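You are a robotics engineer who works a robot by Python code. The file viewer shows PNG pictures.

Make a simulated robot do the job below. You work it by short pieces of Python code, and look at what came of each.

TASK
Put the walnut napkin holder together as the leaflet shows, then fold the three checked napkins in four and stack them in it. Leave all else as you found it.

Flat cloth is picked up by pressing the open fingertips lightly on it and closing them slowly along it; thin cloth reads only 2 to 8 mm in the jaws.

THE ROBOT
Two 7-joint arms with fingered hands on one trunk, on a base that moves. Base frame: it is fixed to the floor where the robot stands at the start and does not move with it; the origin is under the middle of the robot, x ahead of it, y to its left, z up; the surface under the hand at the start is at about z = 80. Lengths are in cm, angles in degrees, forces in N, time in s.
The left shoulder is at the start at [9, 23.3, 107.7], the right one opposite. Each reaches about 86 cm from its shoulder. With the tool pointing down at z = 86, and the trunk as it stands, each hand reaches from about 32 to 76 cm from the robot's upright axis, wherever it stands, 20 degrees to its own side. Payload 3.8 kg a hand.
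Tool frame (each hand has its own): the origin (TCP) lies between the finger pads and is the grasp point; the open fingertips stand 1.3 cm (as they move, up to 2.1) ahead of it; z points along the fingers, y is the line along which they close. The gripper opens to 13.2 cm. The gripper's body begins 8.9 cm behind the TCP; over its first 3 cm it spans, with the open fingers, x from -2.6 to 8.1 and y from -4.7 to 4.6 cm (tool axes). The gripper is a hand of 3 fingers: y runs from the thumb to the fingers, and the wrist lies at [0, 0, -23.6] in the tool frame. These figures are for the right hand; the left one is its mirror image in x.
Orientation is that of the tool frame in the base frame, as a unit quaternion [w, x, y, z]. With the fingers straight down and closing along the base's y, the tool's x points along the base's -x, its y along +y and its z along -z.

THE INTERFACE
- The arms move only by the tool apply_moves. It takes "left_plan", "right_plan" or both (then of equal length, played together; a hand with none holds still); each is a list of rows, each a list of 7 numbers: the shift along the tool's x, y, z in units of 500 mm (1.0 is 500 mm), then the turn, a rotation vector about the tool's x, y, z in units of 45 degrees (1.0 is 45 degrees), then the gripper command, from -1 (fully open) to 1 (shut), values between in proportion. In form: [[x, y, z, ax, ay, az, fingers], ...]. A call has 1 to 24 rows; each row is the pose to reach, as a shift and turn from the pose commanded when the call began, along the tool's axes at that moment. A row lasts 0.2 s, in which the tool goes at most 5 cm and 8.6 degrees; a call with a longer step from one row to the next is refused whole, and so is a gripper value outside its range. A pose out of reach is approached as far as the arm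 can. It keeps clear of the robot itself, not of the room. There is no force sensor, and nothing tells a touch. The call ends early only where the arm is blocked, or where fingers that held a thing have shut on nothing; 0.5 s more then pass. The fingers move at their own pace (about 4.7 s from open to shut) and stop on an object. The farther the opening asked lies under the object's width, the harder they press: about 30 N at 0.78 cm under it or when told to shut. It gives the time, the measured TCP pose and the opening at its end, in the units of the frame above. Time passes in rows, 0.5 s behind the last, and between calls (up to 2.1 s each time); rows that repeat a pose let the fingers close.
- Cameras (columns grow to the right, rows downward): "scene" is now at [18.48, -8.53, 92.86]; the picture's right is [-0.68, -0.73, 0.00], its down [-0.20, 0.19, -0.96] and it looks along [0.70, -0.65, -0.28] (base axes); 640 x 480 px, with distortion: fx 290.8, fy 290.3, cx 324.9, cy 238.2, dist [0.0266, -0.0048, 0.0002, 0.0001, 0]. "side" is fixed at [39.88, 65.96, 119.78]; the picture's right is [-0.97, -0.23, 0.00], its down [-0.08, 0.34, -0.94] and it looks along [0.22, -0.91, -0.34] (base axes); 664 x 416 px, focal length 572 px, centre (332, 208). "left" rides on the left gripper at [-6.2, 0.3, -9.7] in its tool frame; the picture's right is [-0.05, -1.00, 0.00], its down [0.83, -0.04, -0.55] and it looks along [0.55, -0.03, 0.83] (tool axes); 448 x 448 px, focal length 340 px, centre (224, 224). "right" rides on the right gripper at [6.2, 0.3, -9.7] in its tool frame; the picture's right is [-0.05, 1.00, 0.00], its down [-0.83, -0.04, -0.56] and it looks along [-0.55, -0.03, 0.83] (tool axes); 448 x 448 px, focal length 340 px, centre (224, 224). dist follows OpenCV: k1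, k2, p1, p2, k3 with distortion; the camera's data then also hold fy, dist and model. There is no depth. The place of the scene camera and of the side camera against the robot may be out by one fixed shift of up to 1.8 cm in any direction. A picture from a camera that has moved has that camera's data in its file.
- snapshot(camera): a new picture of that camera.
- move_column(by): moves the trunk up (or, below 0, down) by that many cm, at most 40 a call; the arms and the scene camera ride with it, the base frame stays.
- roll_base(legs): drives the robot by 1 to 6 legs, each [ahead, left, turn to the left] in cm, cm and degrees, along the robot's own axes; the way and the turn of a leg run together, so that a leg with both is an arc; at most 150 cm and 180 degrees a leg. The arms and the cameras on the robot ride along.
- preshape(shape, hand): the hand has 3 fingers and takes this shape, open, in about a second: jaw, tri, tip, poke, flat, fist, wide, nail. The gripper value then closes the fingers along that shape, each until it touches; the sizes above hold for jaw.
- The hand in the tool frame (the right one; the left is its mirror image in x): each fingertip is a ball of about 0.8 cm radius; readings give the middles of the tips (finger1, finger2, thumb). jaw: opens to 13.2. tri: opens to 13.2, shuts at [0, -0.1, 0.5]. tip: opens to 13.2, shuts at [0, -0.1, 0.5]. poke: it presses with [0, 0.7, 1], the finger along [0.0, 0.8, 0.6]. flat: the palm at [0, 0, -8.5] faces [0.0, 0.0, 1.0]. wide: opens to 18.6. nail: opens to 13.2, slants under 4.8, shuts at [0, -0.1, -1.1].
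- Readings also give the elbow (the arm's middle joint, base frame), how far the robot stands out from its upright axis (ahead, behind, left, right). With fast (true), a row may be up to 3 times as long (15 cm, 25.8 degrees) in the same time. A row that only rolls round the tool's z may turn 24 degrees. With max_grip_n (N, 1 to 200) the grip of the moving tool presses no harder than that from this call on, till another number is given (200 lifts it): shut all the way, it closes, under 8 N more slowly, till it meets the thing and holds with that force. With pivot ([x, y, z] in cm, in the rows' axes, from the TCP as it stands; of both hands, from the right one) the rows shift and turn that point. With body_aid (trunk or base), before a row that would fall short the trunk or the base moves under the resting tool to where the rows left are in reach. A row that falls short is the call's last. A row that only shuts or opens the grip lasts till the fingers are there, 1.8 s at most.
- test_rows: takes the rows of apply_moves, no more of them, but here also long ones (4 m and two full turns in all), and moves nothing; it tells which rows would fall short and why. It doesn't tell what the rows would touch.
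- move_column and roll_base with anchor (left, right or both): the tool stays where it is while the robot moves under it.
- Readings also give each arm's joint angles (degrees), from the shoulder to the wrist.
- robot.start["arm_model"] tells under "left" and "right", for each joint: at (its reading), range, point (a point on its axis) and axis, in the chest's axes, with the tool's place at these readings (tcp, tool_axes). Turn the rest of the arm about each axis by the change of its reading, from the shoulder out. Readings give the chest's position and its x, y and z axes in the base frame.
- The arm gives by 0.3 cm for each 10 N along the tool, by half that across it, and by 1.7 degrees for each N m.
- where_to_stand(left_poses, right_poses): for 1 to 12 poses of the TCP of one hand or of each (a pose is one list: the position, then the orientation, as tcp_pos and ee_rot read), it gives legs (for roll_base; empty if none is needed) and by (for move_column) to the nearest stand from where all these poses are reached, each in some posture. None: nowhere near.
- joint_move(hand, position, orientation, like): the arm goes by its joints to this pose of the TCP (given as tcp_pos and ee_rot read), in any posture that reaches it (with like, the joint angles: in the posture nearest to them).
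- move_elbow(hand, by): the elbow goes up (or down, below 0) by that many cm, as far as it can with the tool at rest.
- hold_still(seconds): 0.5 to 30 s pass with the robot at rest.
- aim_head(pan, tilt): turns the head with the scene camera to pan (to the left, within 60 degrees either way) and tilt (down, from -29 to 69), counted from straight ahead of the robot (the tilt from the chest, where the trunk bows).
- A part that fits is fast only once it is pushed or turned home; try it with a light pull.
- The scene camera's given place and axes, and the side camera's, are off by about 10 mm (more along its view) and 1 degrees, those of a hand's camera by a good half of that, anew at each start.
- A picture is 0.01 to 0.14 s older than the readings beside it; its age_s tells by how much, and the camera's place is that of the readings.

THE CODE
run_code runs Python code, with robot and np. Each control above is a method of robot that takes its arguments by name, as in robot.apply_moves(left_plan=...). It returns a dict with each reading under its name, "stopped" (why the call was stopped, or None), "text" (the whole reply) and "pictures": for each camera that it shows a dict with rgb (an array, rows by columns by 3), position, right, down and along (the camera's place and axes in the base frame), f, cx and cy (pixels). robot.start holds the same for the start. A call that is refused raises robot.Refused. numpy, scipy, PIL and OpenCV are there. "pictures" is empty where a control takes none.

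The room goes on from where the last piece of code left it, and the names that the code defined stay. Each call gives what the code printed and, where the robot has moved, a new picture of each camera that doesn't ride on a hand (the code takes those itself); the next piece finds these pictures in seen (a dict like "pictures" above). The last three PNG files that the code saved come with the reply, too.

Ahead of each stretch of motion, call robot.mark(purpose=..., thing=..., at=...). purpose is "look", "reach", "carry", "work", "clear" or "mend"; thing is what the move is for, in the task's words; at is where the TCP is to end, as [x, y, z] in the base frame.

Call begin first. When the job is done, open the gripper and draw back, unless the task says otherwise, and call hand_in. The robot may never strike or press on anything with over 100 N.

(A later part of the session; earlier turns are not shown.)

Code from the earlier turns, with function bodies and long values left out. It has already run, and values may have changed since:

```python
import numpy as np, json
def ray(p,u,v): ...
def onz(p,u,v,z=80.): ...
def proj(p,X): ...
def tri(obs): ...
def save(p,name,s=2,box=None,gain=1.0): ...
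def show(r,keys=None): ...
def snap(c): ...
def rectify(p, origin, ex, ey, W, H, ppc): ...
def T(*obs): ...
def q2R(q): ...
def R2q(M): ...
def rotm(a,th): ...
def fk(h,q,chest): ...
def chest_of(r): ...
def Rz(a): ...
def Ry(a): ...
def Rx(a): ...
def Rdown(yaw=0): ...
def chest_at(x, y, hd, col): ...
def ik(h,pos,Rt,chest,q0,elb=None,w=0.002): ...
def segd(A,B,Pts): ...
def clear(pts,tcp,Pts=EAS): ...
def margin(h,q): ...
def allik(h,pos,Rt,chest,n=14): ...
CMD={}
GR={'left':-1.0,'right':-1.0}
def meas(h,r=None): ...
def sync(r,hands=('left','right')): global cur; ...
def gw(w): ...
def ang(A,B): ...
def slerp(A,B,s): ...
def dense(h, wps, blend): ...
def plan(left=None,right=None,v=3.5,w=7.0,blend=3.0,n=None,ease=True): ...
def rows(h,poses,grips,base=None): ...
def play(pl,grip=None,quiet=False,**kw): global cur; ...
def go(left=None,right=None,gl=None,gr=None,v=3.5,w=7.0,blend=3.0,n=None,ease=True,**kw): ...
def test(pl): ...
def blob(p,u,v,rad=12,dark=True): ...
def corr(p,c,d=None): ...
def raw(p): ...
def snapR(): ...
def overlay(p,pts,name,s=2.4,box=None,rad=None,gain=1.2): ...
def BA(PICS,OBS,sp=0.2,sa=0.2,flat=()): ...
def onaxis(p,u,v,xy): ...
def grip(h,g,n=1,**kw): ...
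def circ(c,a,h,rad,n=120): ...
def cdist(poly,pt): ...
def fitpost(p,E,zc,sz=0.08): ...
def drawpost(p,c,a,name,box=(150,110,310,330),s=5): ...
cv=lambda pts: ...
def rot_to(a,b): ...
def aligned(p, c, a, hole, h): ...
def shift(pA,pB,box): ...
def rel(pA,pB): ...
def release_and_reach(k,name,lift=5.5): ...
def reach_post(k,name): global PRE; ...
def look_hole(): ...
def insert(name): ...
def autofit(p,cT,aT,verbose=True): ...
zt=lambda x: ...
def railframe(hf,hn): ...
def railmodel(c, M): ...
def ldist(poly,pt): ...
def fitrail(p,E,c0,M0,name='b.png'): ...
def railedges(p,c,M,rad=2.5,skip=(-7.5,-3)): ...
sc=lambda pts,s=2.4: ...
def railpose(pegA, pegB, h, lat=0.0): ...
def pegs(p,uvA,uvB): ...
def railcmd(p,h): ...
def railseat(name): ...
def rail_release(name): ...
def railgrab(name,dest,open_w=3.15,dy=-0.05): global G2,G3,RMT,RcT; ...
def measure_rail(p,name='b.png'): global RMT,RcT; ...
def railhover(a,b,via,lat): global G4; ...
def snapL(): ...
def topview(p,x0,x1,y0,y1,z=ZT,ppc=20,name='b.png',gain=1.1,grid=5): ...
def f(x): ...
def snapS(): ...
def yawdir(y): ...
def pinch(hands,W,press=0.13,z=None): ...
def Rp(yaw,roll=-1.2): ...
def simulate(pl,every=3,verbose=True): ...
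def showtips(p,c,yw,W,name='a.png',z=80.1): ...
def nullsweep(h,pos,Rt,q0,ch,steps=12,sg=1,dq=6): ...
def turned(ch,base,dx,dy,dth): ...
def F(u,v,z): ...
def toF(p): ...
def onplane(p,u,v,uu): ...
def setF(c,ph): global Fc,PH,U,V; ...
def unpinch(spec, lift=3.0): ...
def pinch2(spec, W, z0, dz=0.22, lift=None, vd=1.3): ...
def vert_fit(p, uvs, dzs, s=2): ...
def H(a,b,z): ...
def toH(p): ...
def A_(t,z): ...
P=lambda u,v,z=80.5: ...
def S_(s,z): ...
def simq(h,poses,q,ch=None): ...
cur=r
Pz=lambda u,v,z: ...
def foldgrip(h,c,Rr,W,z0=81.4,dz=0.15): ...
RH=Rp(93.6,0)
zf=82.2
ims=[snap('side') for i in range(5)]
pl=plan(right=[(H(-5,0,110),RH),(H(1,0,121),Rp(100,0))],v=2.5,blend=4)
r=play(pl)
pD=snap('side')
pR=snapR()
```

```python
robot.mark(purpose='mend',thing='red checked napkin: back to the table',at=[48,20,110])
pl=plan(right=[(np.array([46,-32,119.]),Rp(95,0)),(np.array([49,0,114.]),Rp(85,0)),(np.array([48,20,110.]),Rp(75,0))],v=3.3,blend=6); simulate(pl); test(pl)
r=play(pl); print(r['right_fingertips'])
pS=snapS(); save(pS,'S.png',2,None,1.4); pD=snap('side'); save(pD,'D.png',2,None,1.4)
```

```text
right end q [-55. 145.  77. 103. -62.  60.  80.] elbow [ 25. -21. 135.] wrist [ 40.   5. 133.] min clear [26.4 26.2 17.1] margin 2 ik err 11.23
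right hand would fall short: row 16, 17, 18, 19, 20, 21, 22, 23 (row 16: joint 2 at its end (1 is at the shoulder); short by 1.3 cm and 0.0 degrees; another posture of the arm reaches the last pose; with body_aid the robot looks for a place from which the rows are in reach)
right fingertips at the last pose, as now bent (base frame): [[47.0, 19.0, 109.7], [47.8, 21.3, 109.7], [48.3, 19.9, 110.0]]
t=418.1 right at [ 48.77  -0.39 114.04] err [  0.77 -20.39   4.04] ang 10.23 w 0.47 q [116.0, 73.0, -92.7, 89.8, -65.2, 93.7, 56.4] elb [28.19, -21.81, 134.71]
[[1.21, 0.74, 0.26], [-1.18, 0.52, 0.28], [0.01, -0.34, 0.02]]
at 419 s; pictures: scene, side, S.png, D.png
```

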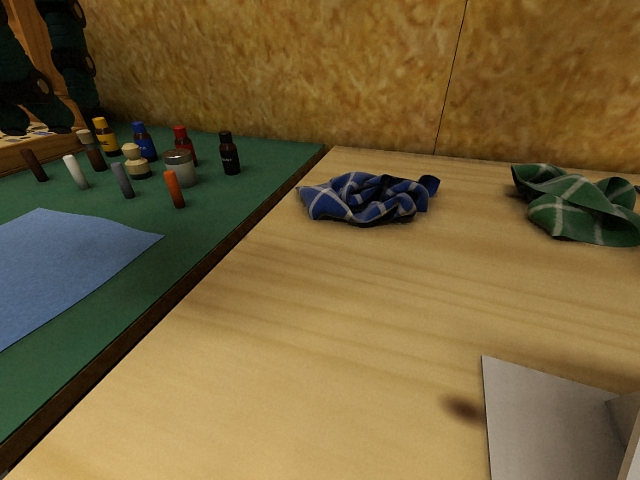

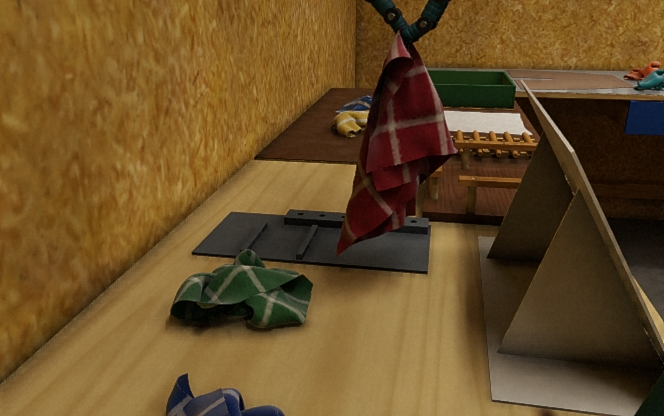

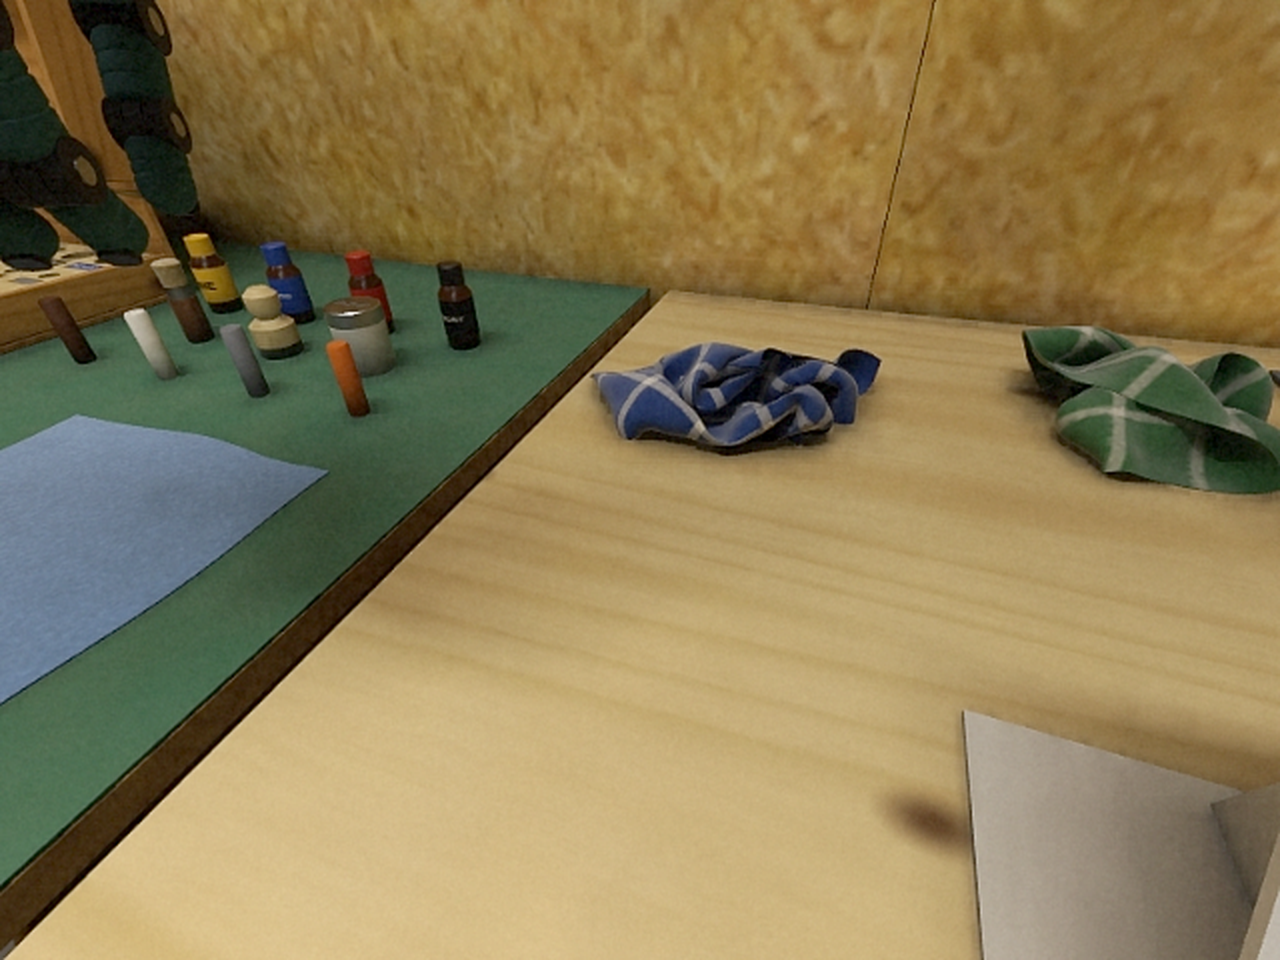

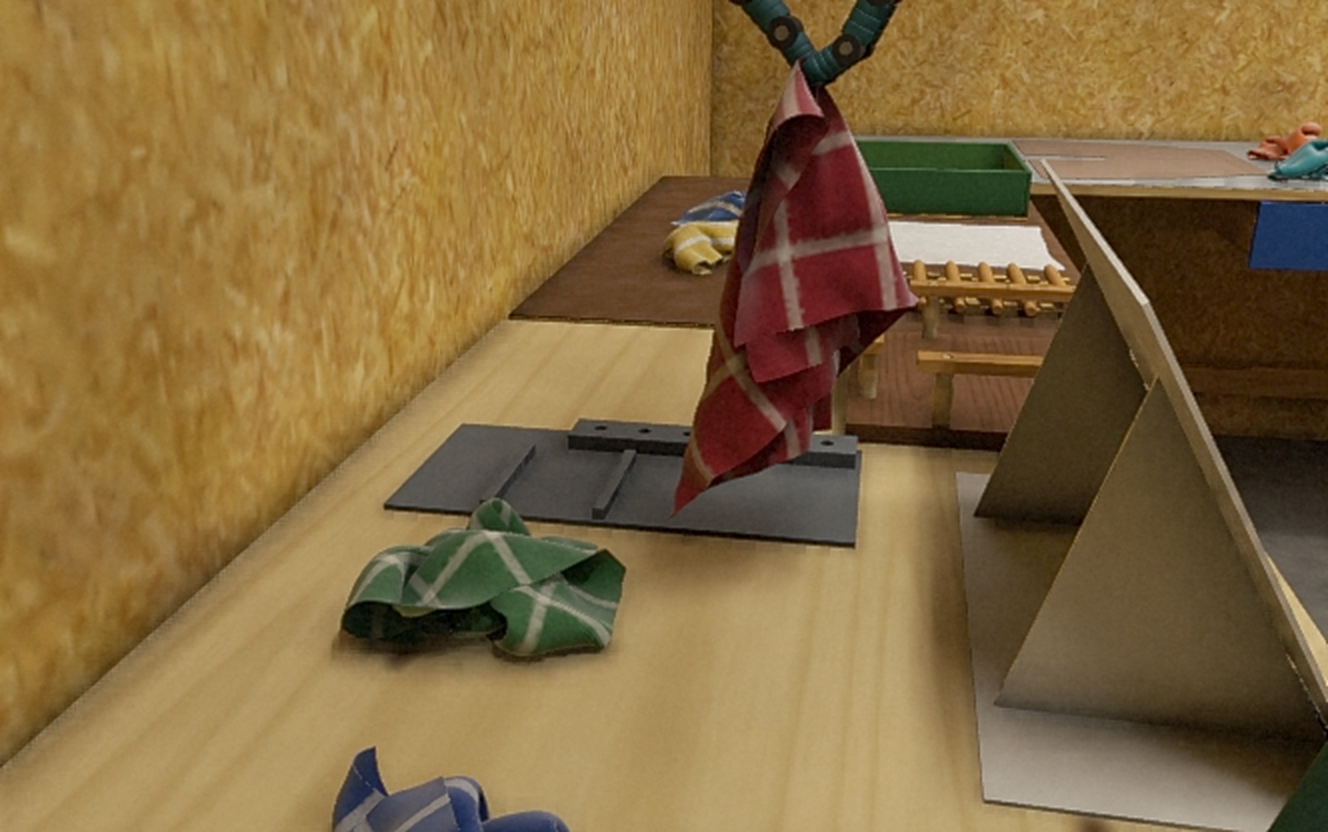

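```python
print(cur['text'])
sync(cur,('right',))
def play(pl,grip=None,quiet=False,**kw):
    global cur
    grip=grip or {}; N=len(next(iter(pl.values()))); G={}
    for h in pl:
        g=grip.get(h,GR[h]); G[h]=list(g) if hasattr(g,'__len__') else [g]*N
    nch=int(np.ceil(N/24)); cuts=np.linspace(0,N,nch+1).round().astype(int)
    for a,b in zip(cuts[:-1],cuts[1:]):
        r=robot.apply_moves(**{h+'_plan':rows(h,pl[h][a:b],G[h][a:b]) for h in pl},**kw); cur=r
        for h in pl: CMD[h]=pl[h][b-1]; GR[h]=G[h][b-1]
        bad=[h for h in pl if np.linalg.norm(meas(h)[0]-CMD[h][0])>1.2 or ang(meas(h)[1],CMD[h][1])>5]
        if r['stopped'] or bad:
            print('STOPPED/SHORT:',r['stopped'],bad); print(r['text']); sync(r,tuple(pl)); raise RuntimeError('move ended short')
    if not quiet:
        for h in pl:
            p,Rr=meas(h); print(f"t={r['t']} {h} at",p,'err',p-CMD[h][0],'ang',round(ang(Rr,CMD[h][1]),2),'w',r[h+'_gripper_width'],'q',r[h+'_joint angles'],'elb',r[h+'_elbow'])
    return r
def ok(pl,need=7.5):
    o=simulate(pl); N=len(next(iter(pl.values()))); idx=np.unique(np.linspace(0,N-1,min(N,24)).round().astype(int))
    t=robot.test_rows(**{h+'_plan':rows(h,[pl[h][i] for i in idx],[GR[h]]*len(idx)) for h in pl})['text']
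    good=t.startswith('every row is in reach') and all(min(v[0])>need for v in o.values())
    if not good: print('NOT OK:',t)
    return good
wl=[(np.array([47,16,108.]),Rp(80,0)),(np.array([45,20,103.]),Rp(78,0)),(np.array([39,26,96.]),Rp(75,0)),(np.array([32,32,89.]),Rp(72,0)),(np.array([29,34.5,85.]),Rp(70,0))]
print(ok(plan(right=wl,v=2.3,blend=3)))
```

```text
t: 418.1
left_tcp_pos: [30.0, 48.02, 99.01]
left_ee_rot: [0.009, 0.886, -0.463, -0.005]
left_gripper_width: 5.08
left_shape: tip
left_fingertips: [[-1.2, 3.33, 0.55], [1.15, 3.36, 0.47], [0.03, -3.51, 0.38]]
left_joint angles: [90.7, 74.2, -78.6, 117.0, -80.2, 82.5, 83.6]
left_elbow: [8.79, 68.61, 126.1]
right_tcp_pos: [48.77, -0.39, 114.04]
right_ee_rot: [-0.003, -0.677, 0.736, -0.003]
right_gripper_width: 0.47
right_shape: jaw
right_fingertips: [[1.21, 0.74, 0.26], [-1.18, 0.52, 0.28], [0.01, -0.34, 0.02]]
right_joint angles: [116.0, 73.0, -92.7, 89.8, -65.2, 93.7, 56.4]
right_elbow: [28.19, -21.81, 134.71]
right hand out of reach, approached as far as the arm can: row 16 (row 16: joint 2 at its end (1 is at the shoulder); short by 1.3 cm and 0.0 degrees)
right joints allow a turn about the tool's z of: [120.0, -230.0]
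trunk travel left (down, up): [-48.4, -0.3]
robot x, y, heading: [-2.89, 17.11, 12.4]
stands out: [52.0, 28.0, 55.0, 52.0]
chest position: [-5.16, 16.56, 118.51]
chest axes: [[0.9701, 0.217, -0.1083], [-0.2183, 0.9759, 0.0001], [0.1057, 0.0236, 0.9941]]
head pan, tilt: [10.0, 36.1]
right end q [ 105.   13. -103.   88.  -81.   60.  125.] elbow [ 33.   9. 123.] wrist [ 29.  35. 109.] min clear [15.3 10.2 13.1] margin 22 ik err 0.01
True
at 421 s; pictures: scene, side
```

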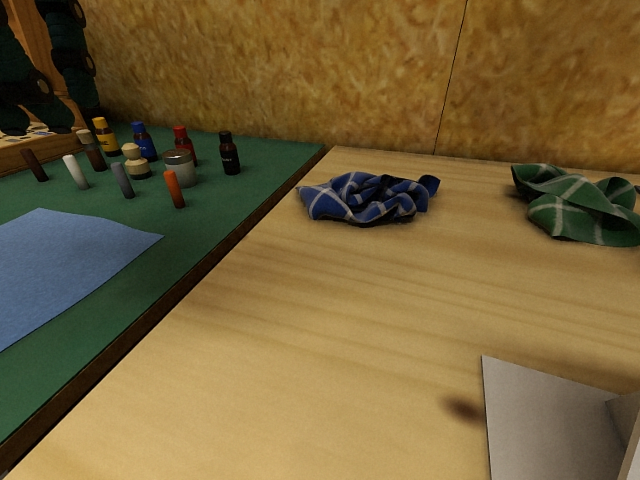

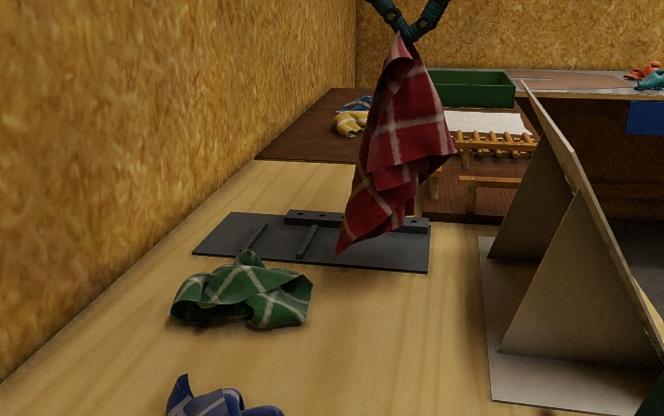

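```python
robot.mark(purpose='mend',thing='red checked napkin: trail it out on the table',at=[29,34.5,85])
pl=plan(right=wl,left=[(np.array([46,48,101.]),Rp(115))],v=2.3,blend=3)
if ok(pl):
    r=play(pl); print(r['right_fingertips'])
    pS=snapS(); save(pS,'S.png',2,None,1.4); pL=snapL(); save(pL,'L.png',2,None,1.4)
```

```text
left end q [ 95.  51. -79.  73. -80.  90.  54.] elbow [ 19.  60. 125.] wrist [ 46.  48. 125.] min clear [44.9 36.  32.5] margin 25 ik err 0.01
right end q [ 105.   13. -103.   88.  -81.   60.  125.] elbow [ 33.   9. 123.] wrist [ 29.  35. 109.] min clear [15.3 10.2 13.1] margin 22 ik err 0.01
t=427.4 left at [ 45.97  48.01 101.85] err [-0.03  0.01  0.85] ang 0.93 w 5.08 q [95.6, 51.6, -77.4, 74.2, -80.4, 90.1, 55.3] elb [18.8, 60.61, 124.89]
t=427.4 right at [28.98 34.69 85.13] err [-0.02  0.19  0.13] ang 1.19 w 0.47 q [106.1, 12.9, -102.7, 89.4, -82.0, 59.5, 126.7] elb [33.1, 8.71, 123.3]
[[1.21, 0.74, 0.26], [-1.18, 0.52, 0.28], [0.01, -0.34, 0.02]]
at 427 s; pictures: scene, side, S.png, L.png
```

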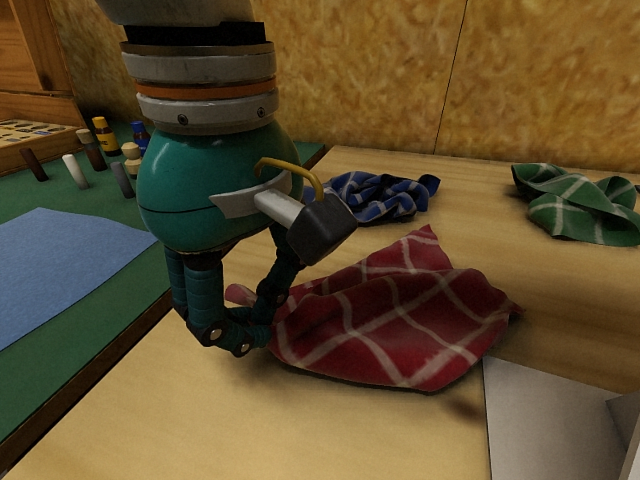

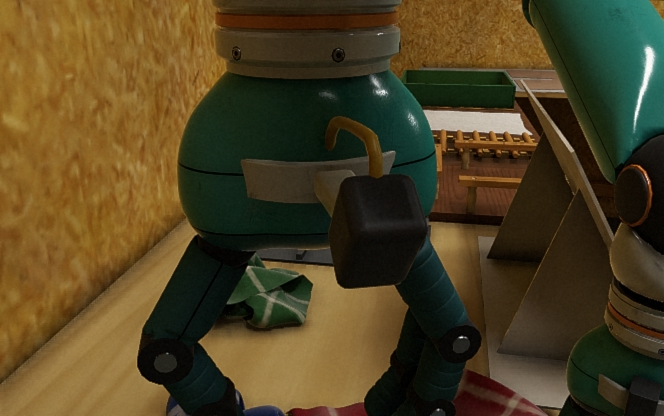

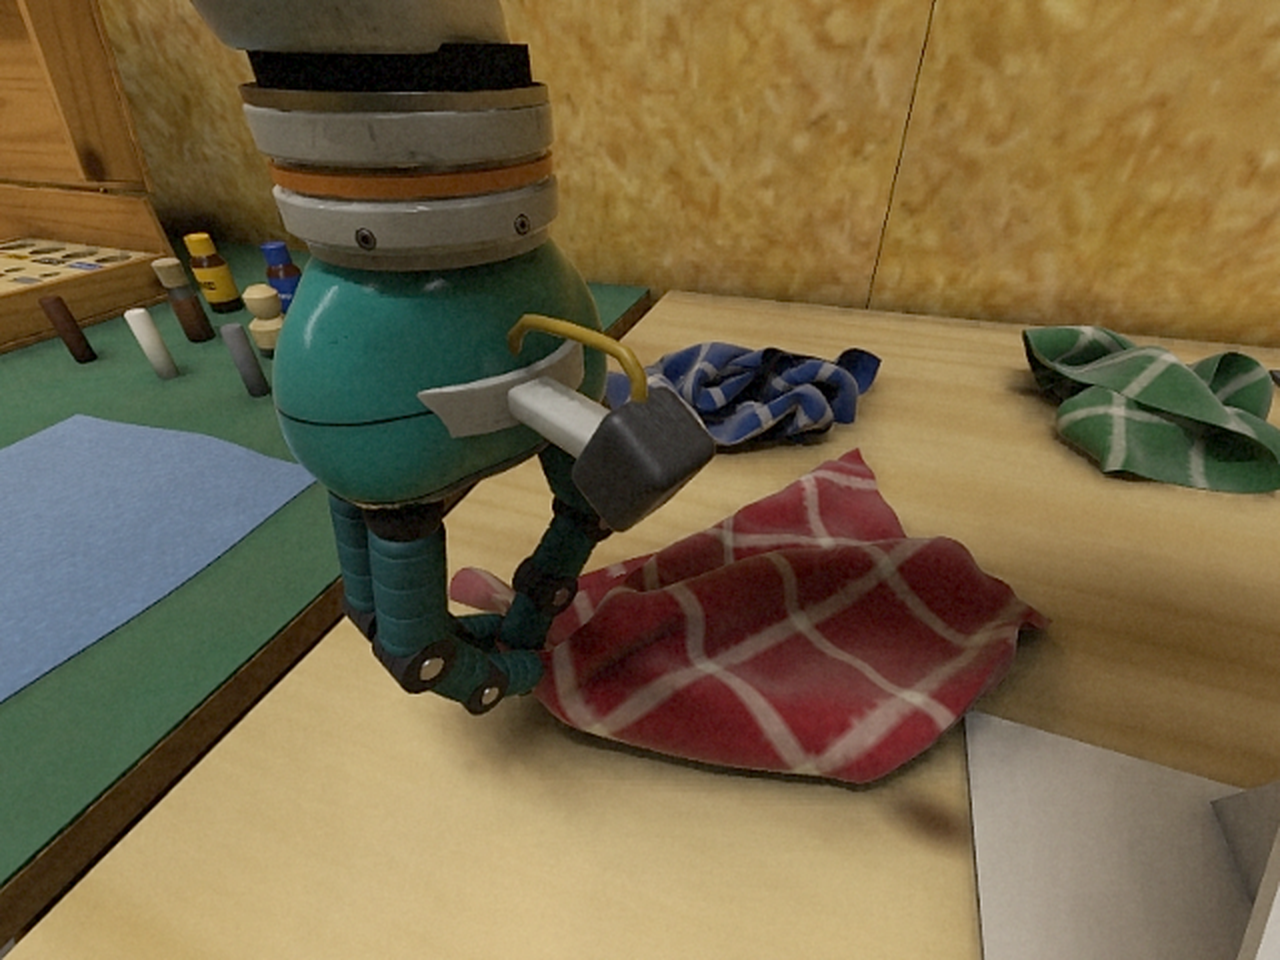

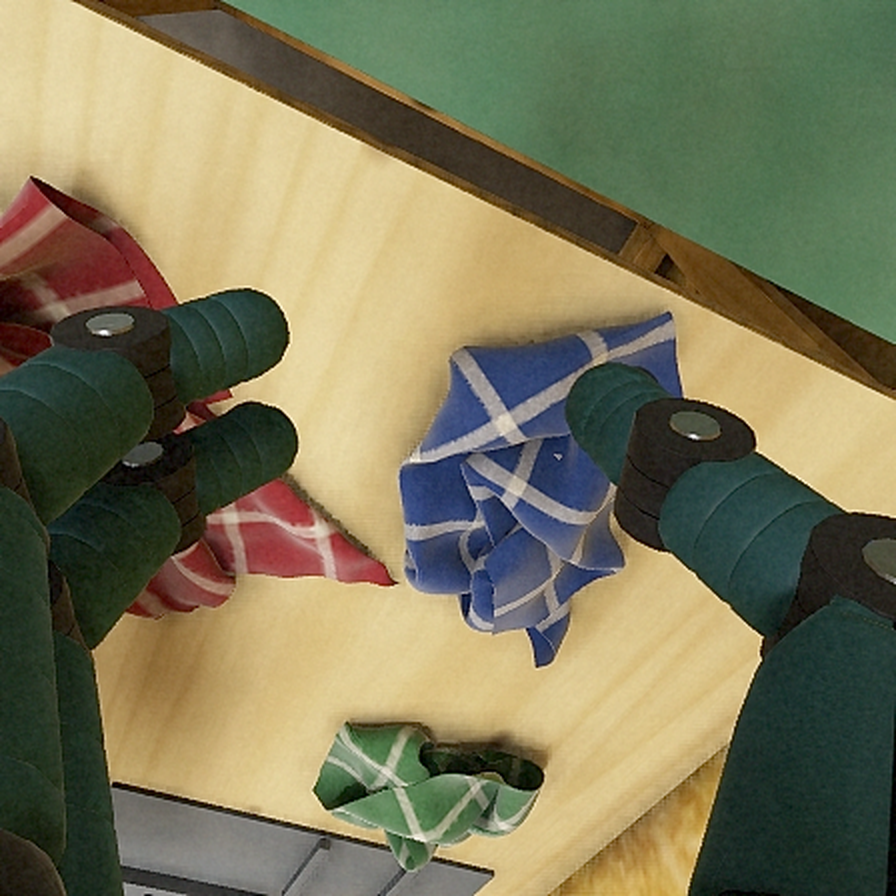

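```python
sync(cur)
robot.mark(purpose='clear',thing='red checked napkin',at=[42,14,99])
p0,R0=CMD['right']
pl=plan(right=[(p0+[-1.5,1,0.5],R0),(p0+[-1,0,7],Rp(70,0)),(np.array([37,22,98.]),Rp(62,0)),(np.array([42,14,99.]),Rp(55,0))],v=2.6,blend=3)
pl['right']=[(p0,R0)]*3+pl['right']
if ok(pl):
    r=play(pl,{'right':gw(4.4)})
    pR=snapR(); save(pR,'R.png',2,None,1.4); pS=snapS(); save(pS,'S.png',3,(170,150,600,430),1.4); topview(pS,20,62,5,50,80.6,22,'b.png',1.4,5)
```

```text
right end q [ 111.   55. -100.  105.  -72.   70.  113.] elbow [ 33. -13. 132.] wrist [ 42.  14. 123.] min clear [15.6 10.4  8.6] margin 35 ik err 0.0
t=432.9 right at [42.15 14.05 98.86] err [ 0.15  0.05 -0.14] ang 0.27 w 4.45 q [110.5, 54.7, -100.3, 104.0, -72.1, 70.6, 113.2] elb [33.49, -13.0, 131.6]
at 433 s; pictures: scene, side, R.png, S.png, b.png
```

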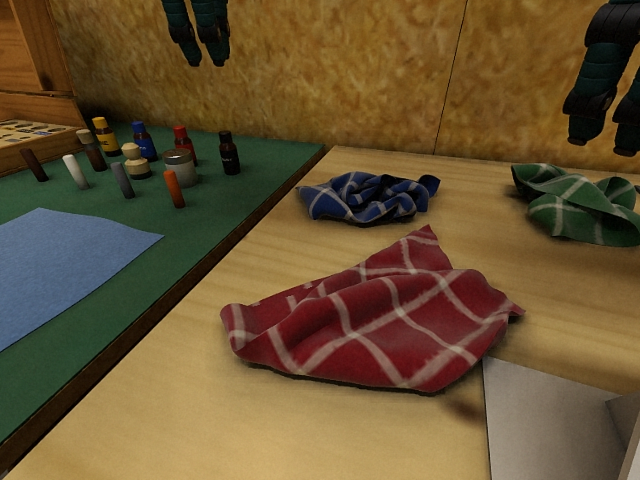

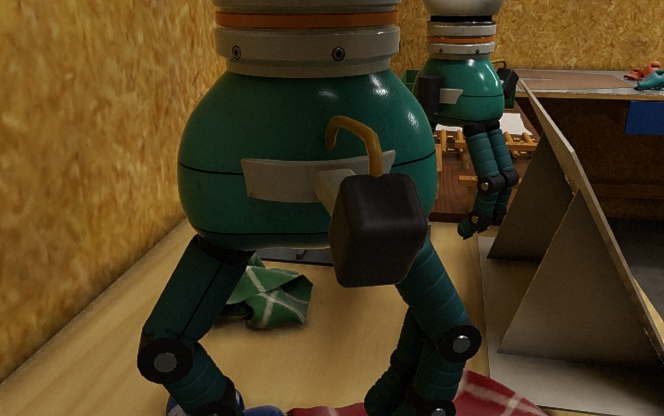

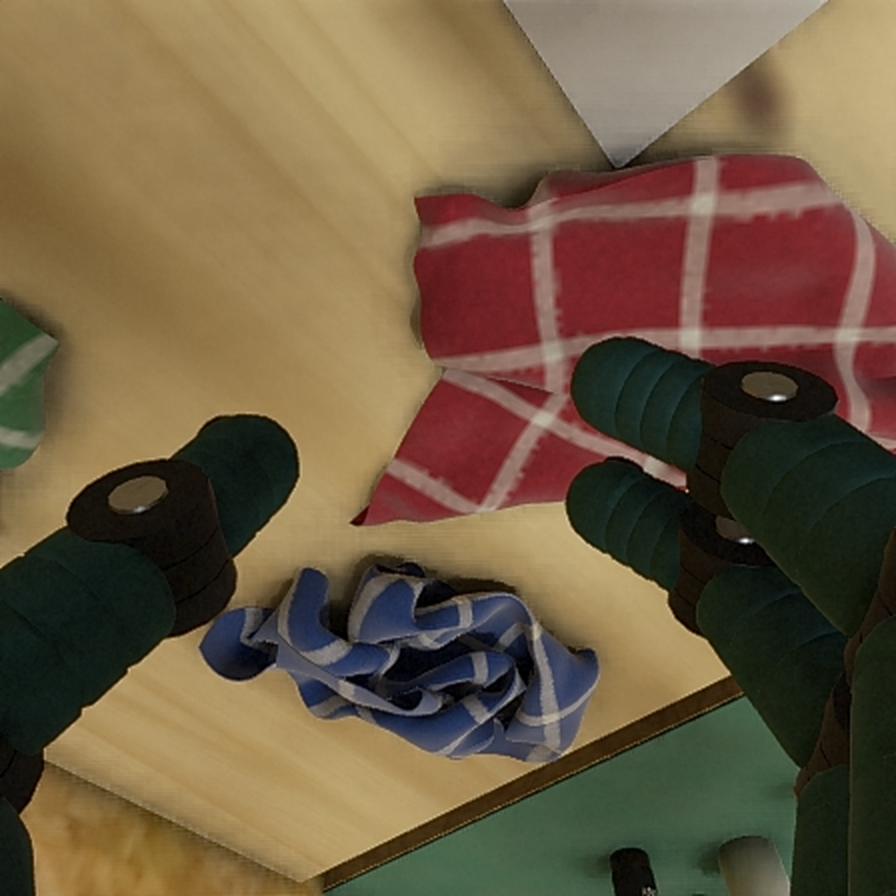

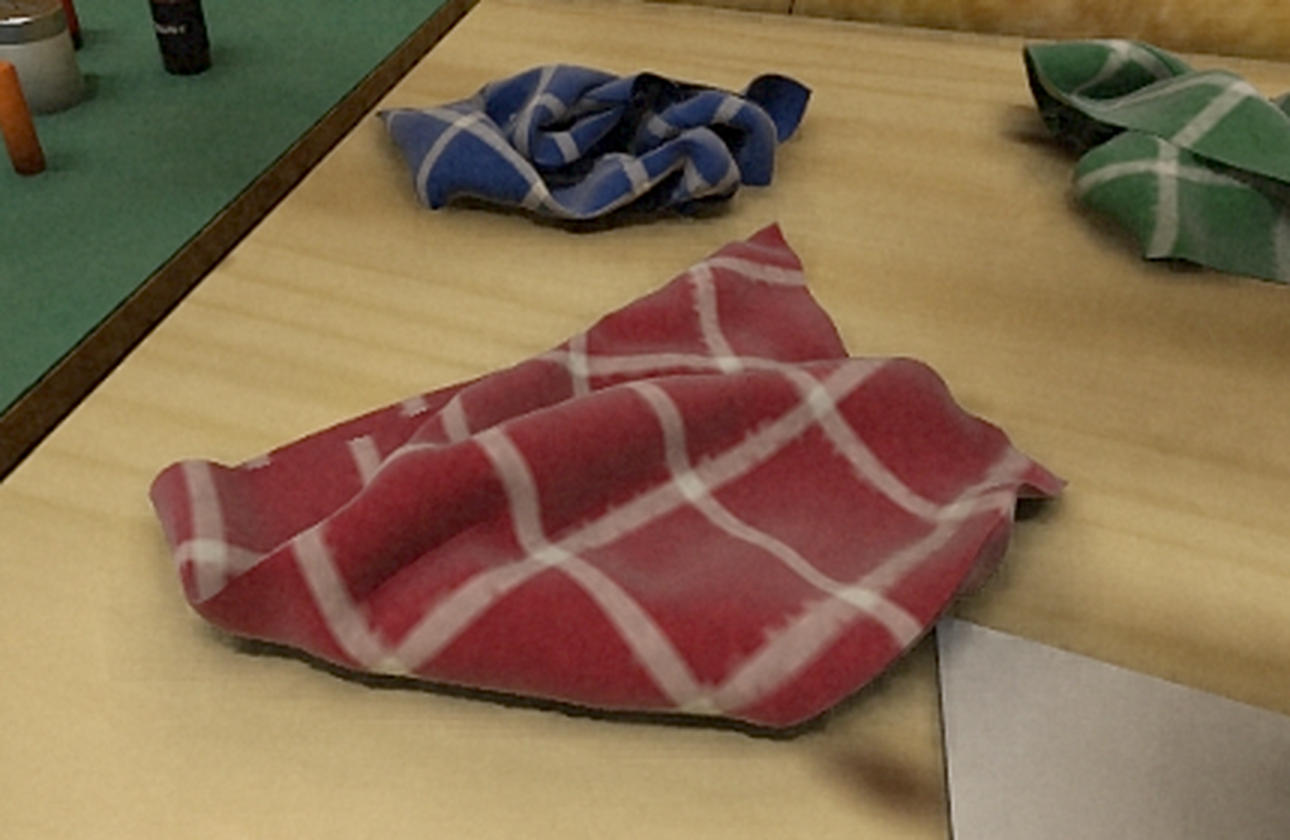

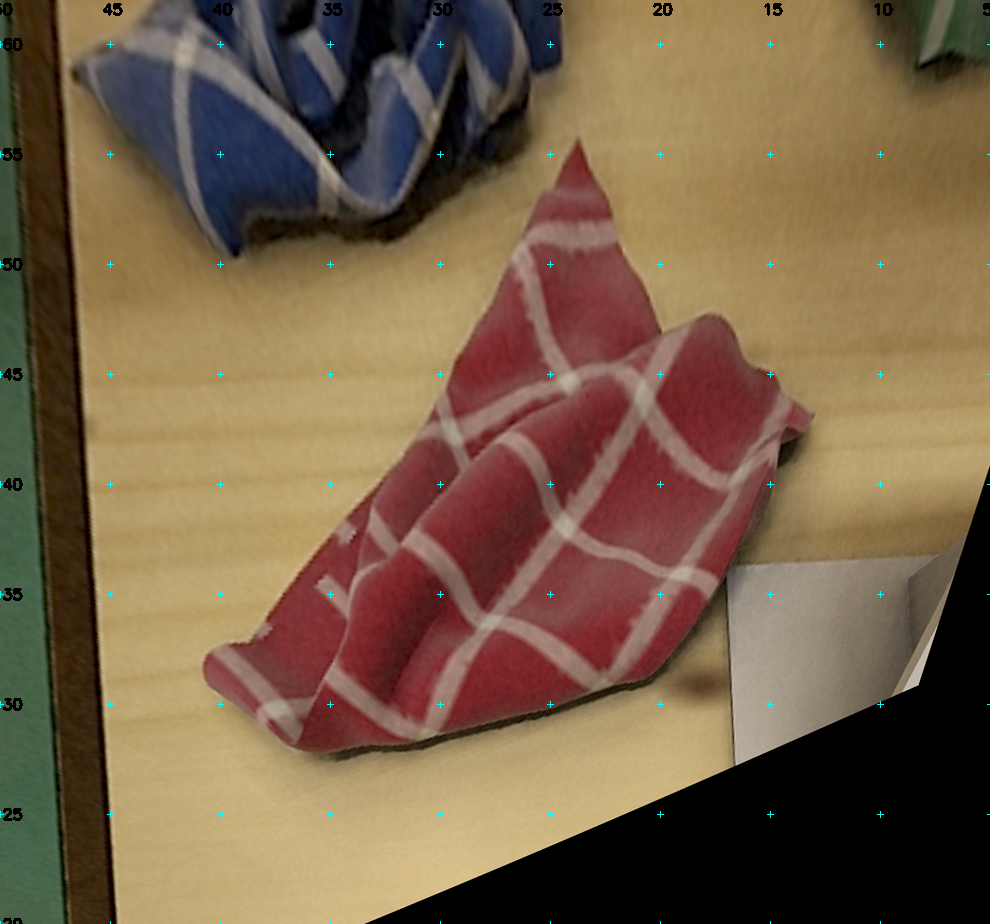

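```python
pL=snapL()
tipA=T((pR,352,523,2),(pL,394,583,2)); print(tipA, onz(pS,170+777/3,150+222/3,80.5))
ywA=85; dA=yawdir(ywA); WA=3.8; tA=np.r_[tipA[0][:2],0]
cA=tA+dA*(1.8+(WA+1.7)/2); print(cA)
robot.mark(purpose='reach',thing='corner of the red checked napkin',at=[float(cA[0]),float(cA[1]),81.2])
pl=plan(left=[(np.array([49,33,93.]),Rp(98,-0.5)),(np.r_[cA[:2],85.3],Rp(ywA,-0.5))],right=[(np.array([46,2,102.]),Rp(70,0))],v=3,blend=4)
if ok(pl):
    r=play(pl,{'left':gw(WA)})
    pL=snapL(); showtips(pL,cA,ywA,WA,'a.png',80.5)
```

```text
(array([55.65, 23.75, 80.7 ]), [0.21, 0.21]) [55.81 23.62 80.5 ]
[51.12 24.15  0.  ]
left end q [ 91.   6. -83.  36. -88.  79.  30.] elbow [ 26.  38. 115.] wrist [ 51.  24. 109.] min clear [24.5 17.8 22.1] margin 26 ik err 0.01
right end q [ 109.   72. -100.  104.  -71.   76.   81.] elbow [ 29. -22. 132.] wrist [ 46.   2. 126.] min clear [22.  19.  11.3] margin 39 ik err 0.01
t=435.8 left at [50.9  24.19 85.32] err [-0.22  0.04  0.02] ang 0.4 w 3.8 q [91.0, 6.3, -82.6, 37.2, -88.4, 78.7, 30.6] elb [25.69, 38.7, 114.89]
t=435.8 right at [ 46.08   2.03 101.81] err [ 0.08  0.03 -0.19] ang 0.44 w 4.45 q [108.8, 72.1, -99.9, 103.5, -71.1, 76.2, 81.2] elb [29.49, -21.98, 131.7]
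at 436 s; pictures: scene, side, a.png
```

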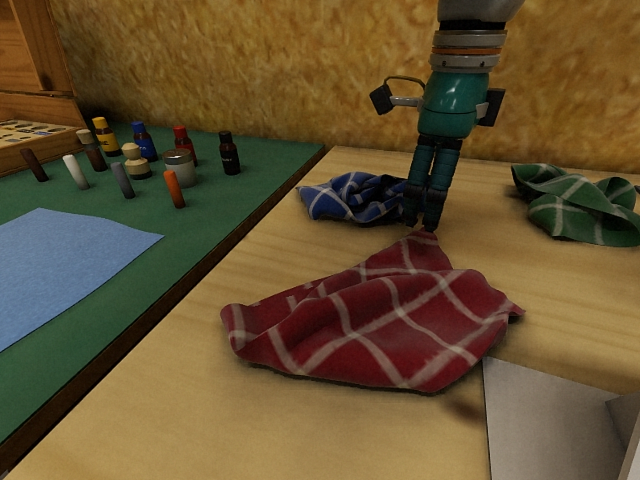

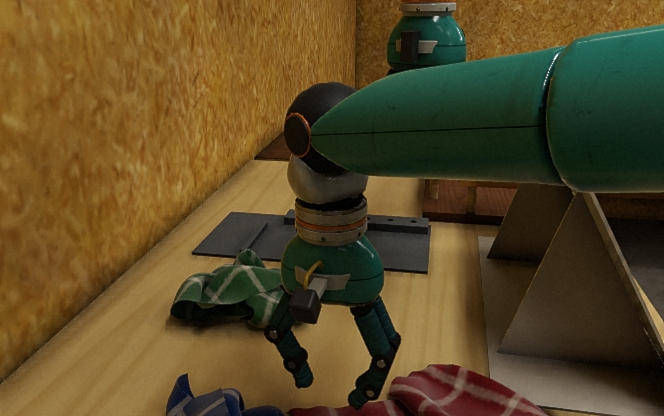

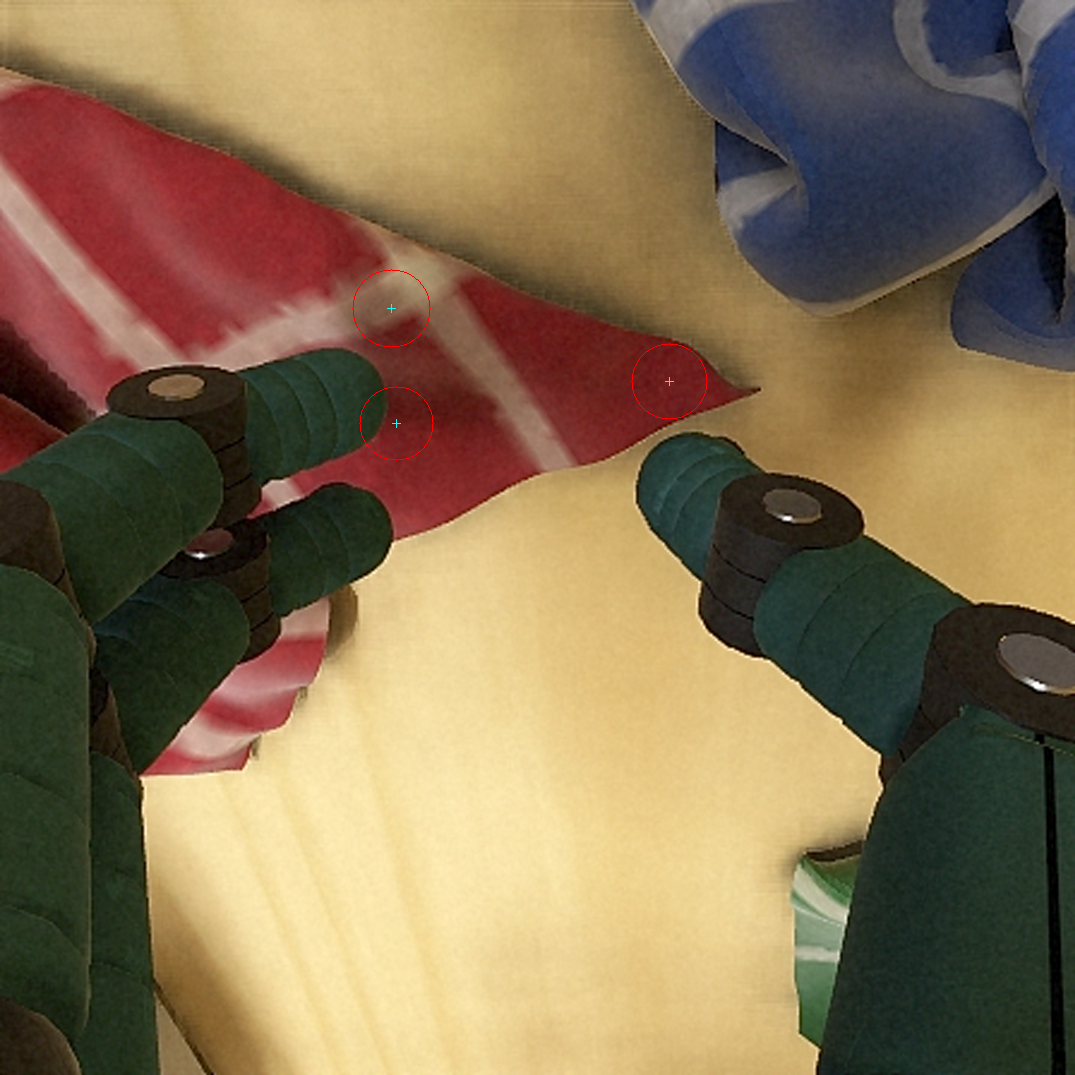

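```python
cA2=cA+0.25*dA+np.array([0.15,-0.25,0]); RA=Rp(ywA,-0.5)
r=pinch2({'left':(cA2,RA)},WA,{'left':81.15})
p0=CMD['left'][0]
robot.mark(purpose='work',thing='red checked napkin: draw it up by its corner',at=[48,27,104])
if r['left_gripper_width']>0.3:
    pl=plan(left=[(p0+[0,0,5],RA),(np.array([50,26,96.]),Rp(100,0)),(np.array([49,27,104.]),Rp(115,0))],v=2.4,w=5)
    if ok(pl): r=play(pl); print(r['left_fingertips'])
pS=snapS(); save(pS,'S.png',2,None,1.4); pR=snapR(); save(pR,'R.png',2,None,1.4); pD=snap('side'); save(pD,'D.png',2,None,1.4)
```

```text
t=440.2 left at [50.85 23.88 81.18] err [-0.17 -0.04  0.25] ang 0.4 w 1.07 q [87.8, 0.7, -83.6, 27.7, -89.2, 75.5, 26.2] elb [24.89, 36.22, 112.4]
left [[-1.21, 0.9, 0.25], [1.26, 0.61, 0.24], [-0.02, -0.73, 0.06]]
left end q [105.  23. -76.  57. -81.  93.  68.] elbow [ 25.  45. 126.] wrist [ 49.  27. 128.] min clear [22.3 16.3 21.4] margin 22 ik err 0.01
t=443.0 left at [ 48.88  27.04 104.03] err [-0.12  0.04  0.03] ang 0.42 w 0.65 q [104.8, 23.3, -76.7, 57.8, -80.4, 92.6, 68.4] elb [25.3, 45.4, 125.82]
[[-1.18, 0.72, 0.21], [1.18, 0.34, 0.19], [-0.03, -0.54, -0.02]]
at 443 s; pictures: scene, side, S.png, R.png, D.png
```

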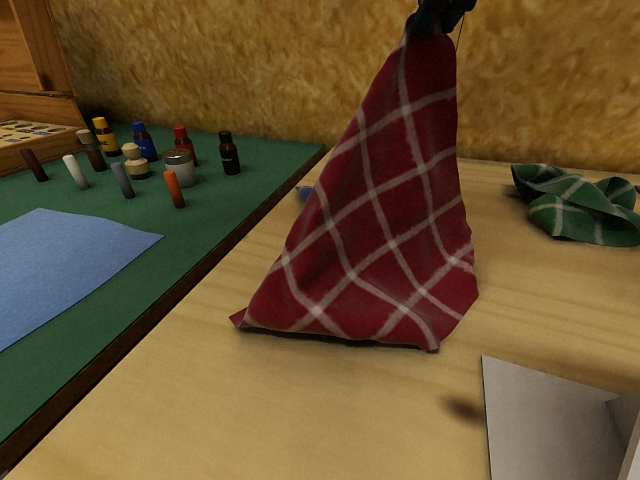

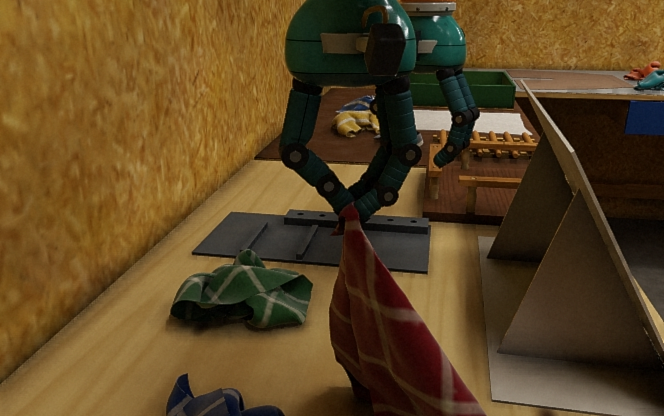

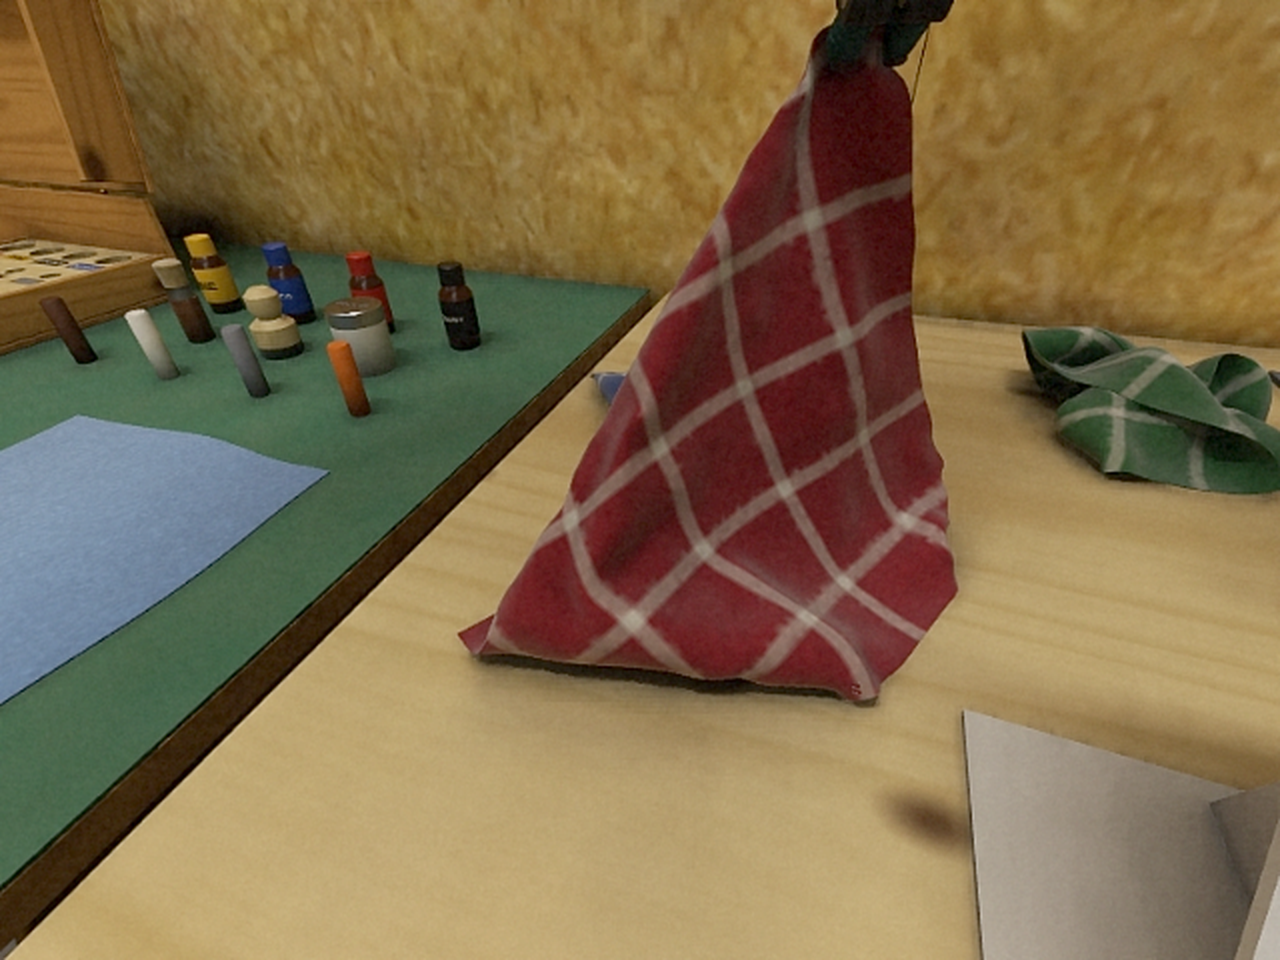

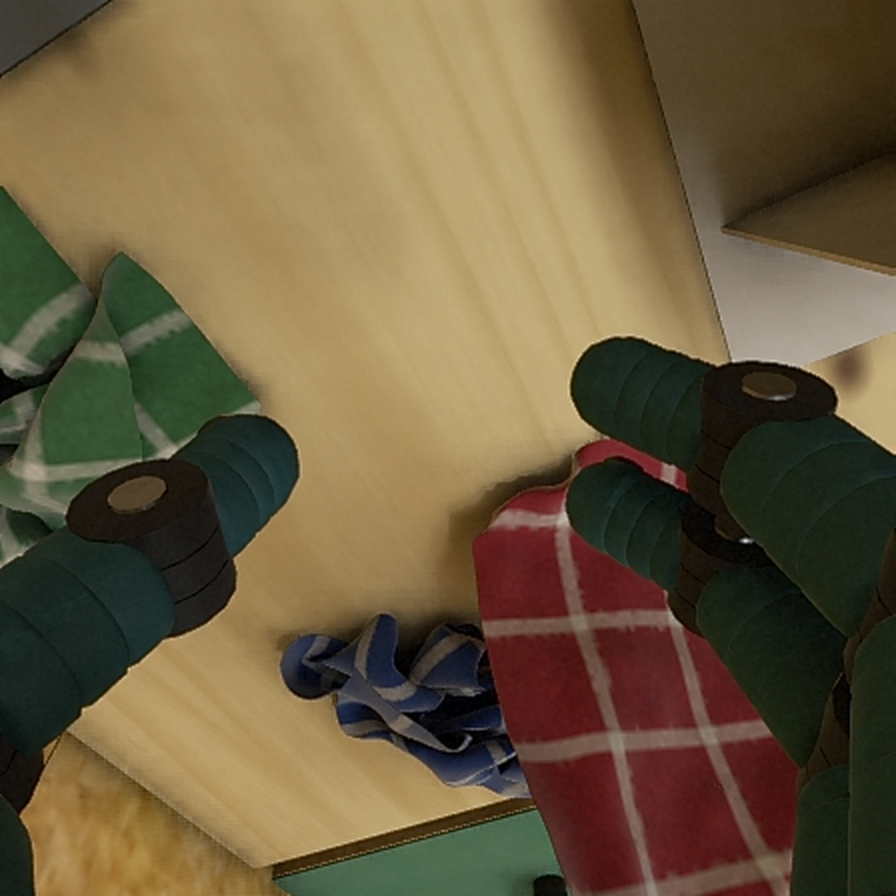

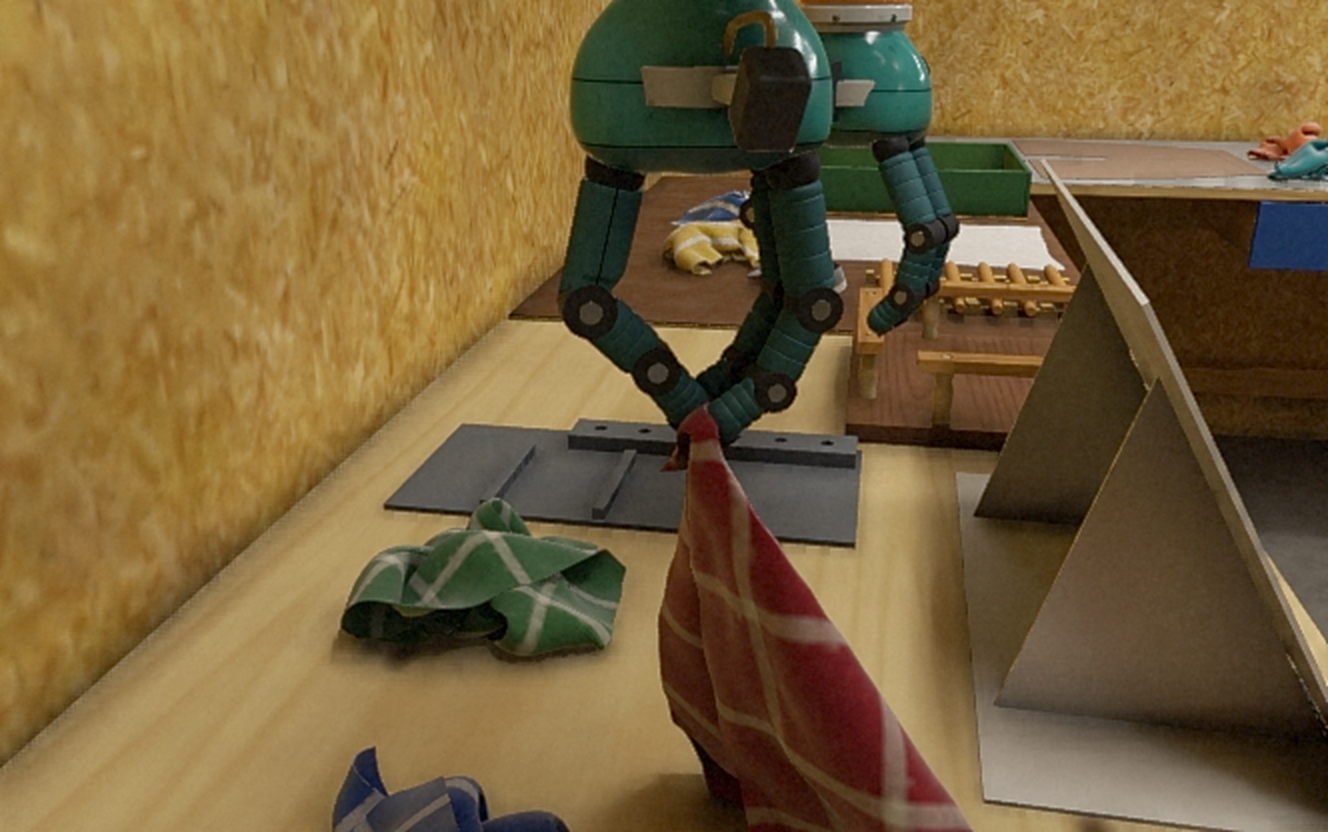

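```python
robot.mark(purpose='work',thing='red checked napkin: draw it up by its corner',at=[48,23,112])
pl=plan(left=[(np.array([48,23,112.]),Rp(120,0))],v=2.2,w=5)
if ok(pl): r=play(pl); print(r['left_fingertips'])
pS=snapS(); save(pS,'S.png',2,None,1.4); pR=snapR(); save(pR,'R.png',2,None,1.4); pD=snap('side'); save(pD,'D.png',2,None,1.4)
```

```text
left end q [114.  18. -74.  49. -76. 100.  73.] elbow [ 25.  41. 130.] wrist [ 48.  23. 136.] min clear [34.4 28.4 19.2] margin 15 ik err 0.01
t=444.8 left at [ 47.83  22.96 111.97] err [-0.17 -0.04 -0.03] ang 0.57 w 0.65 q [113.4, 18.7, -74.0, 50.2, -76.4, 99.4, 73.6] elb [24.79, 41.21, 130.0]
[[-1.18, 0.72, 0.21], [1.18, 0.34, 0.19], [0.01, -0.39, 0.04]]
at 447 s; pictures: scene, side, S.png, R.png, D.png
```

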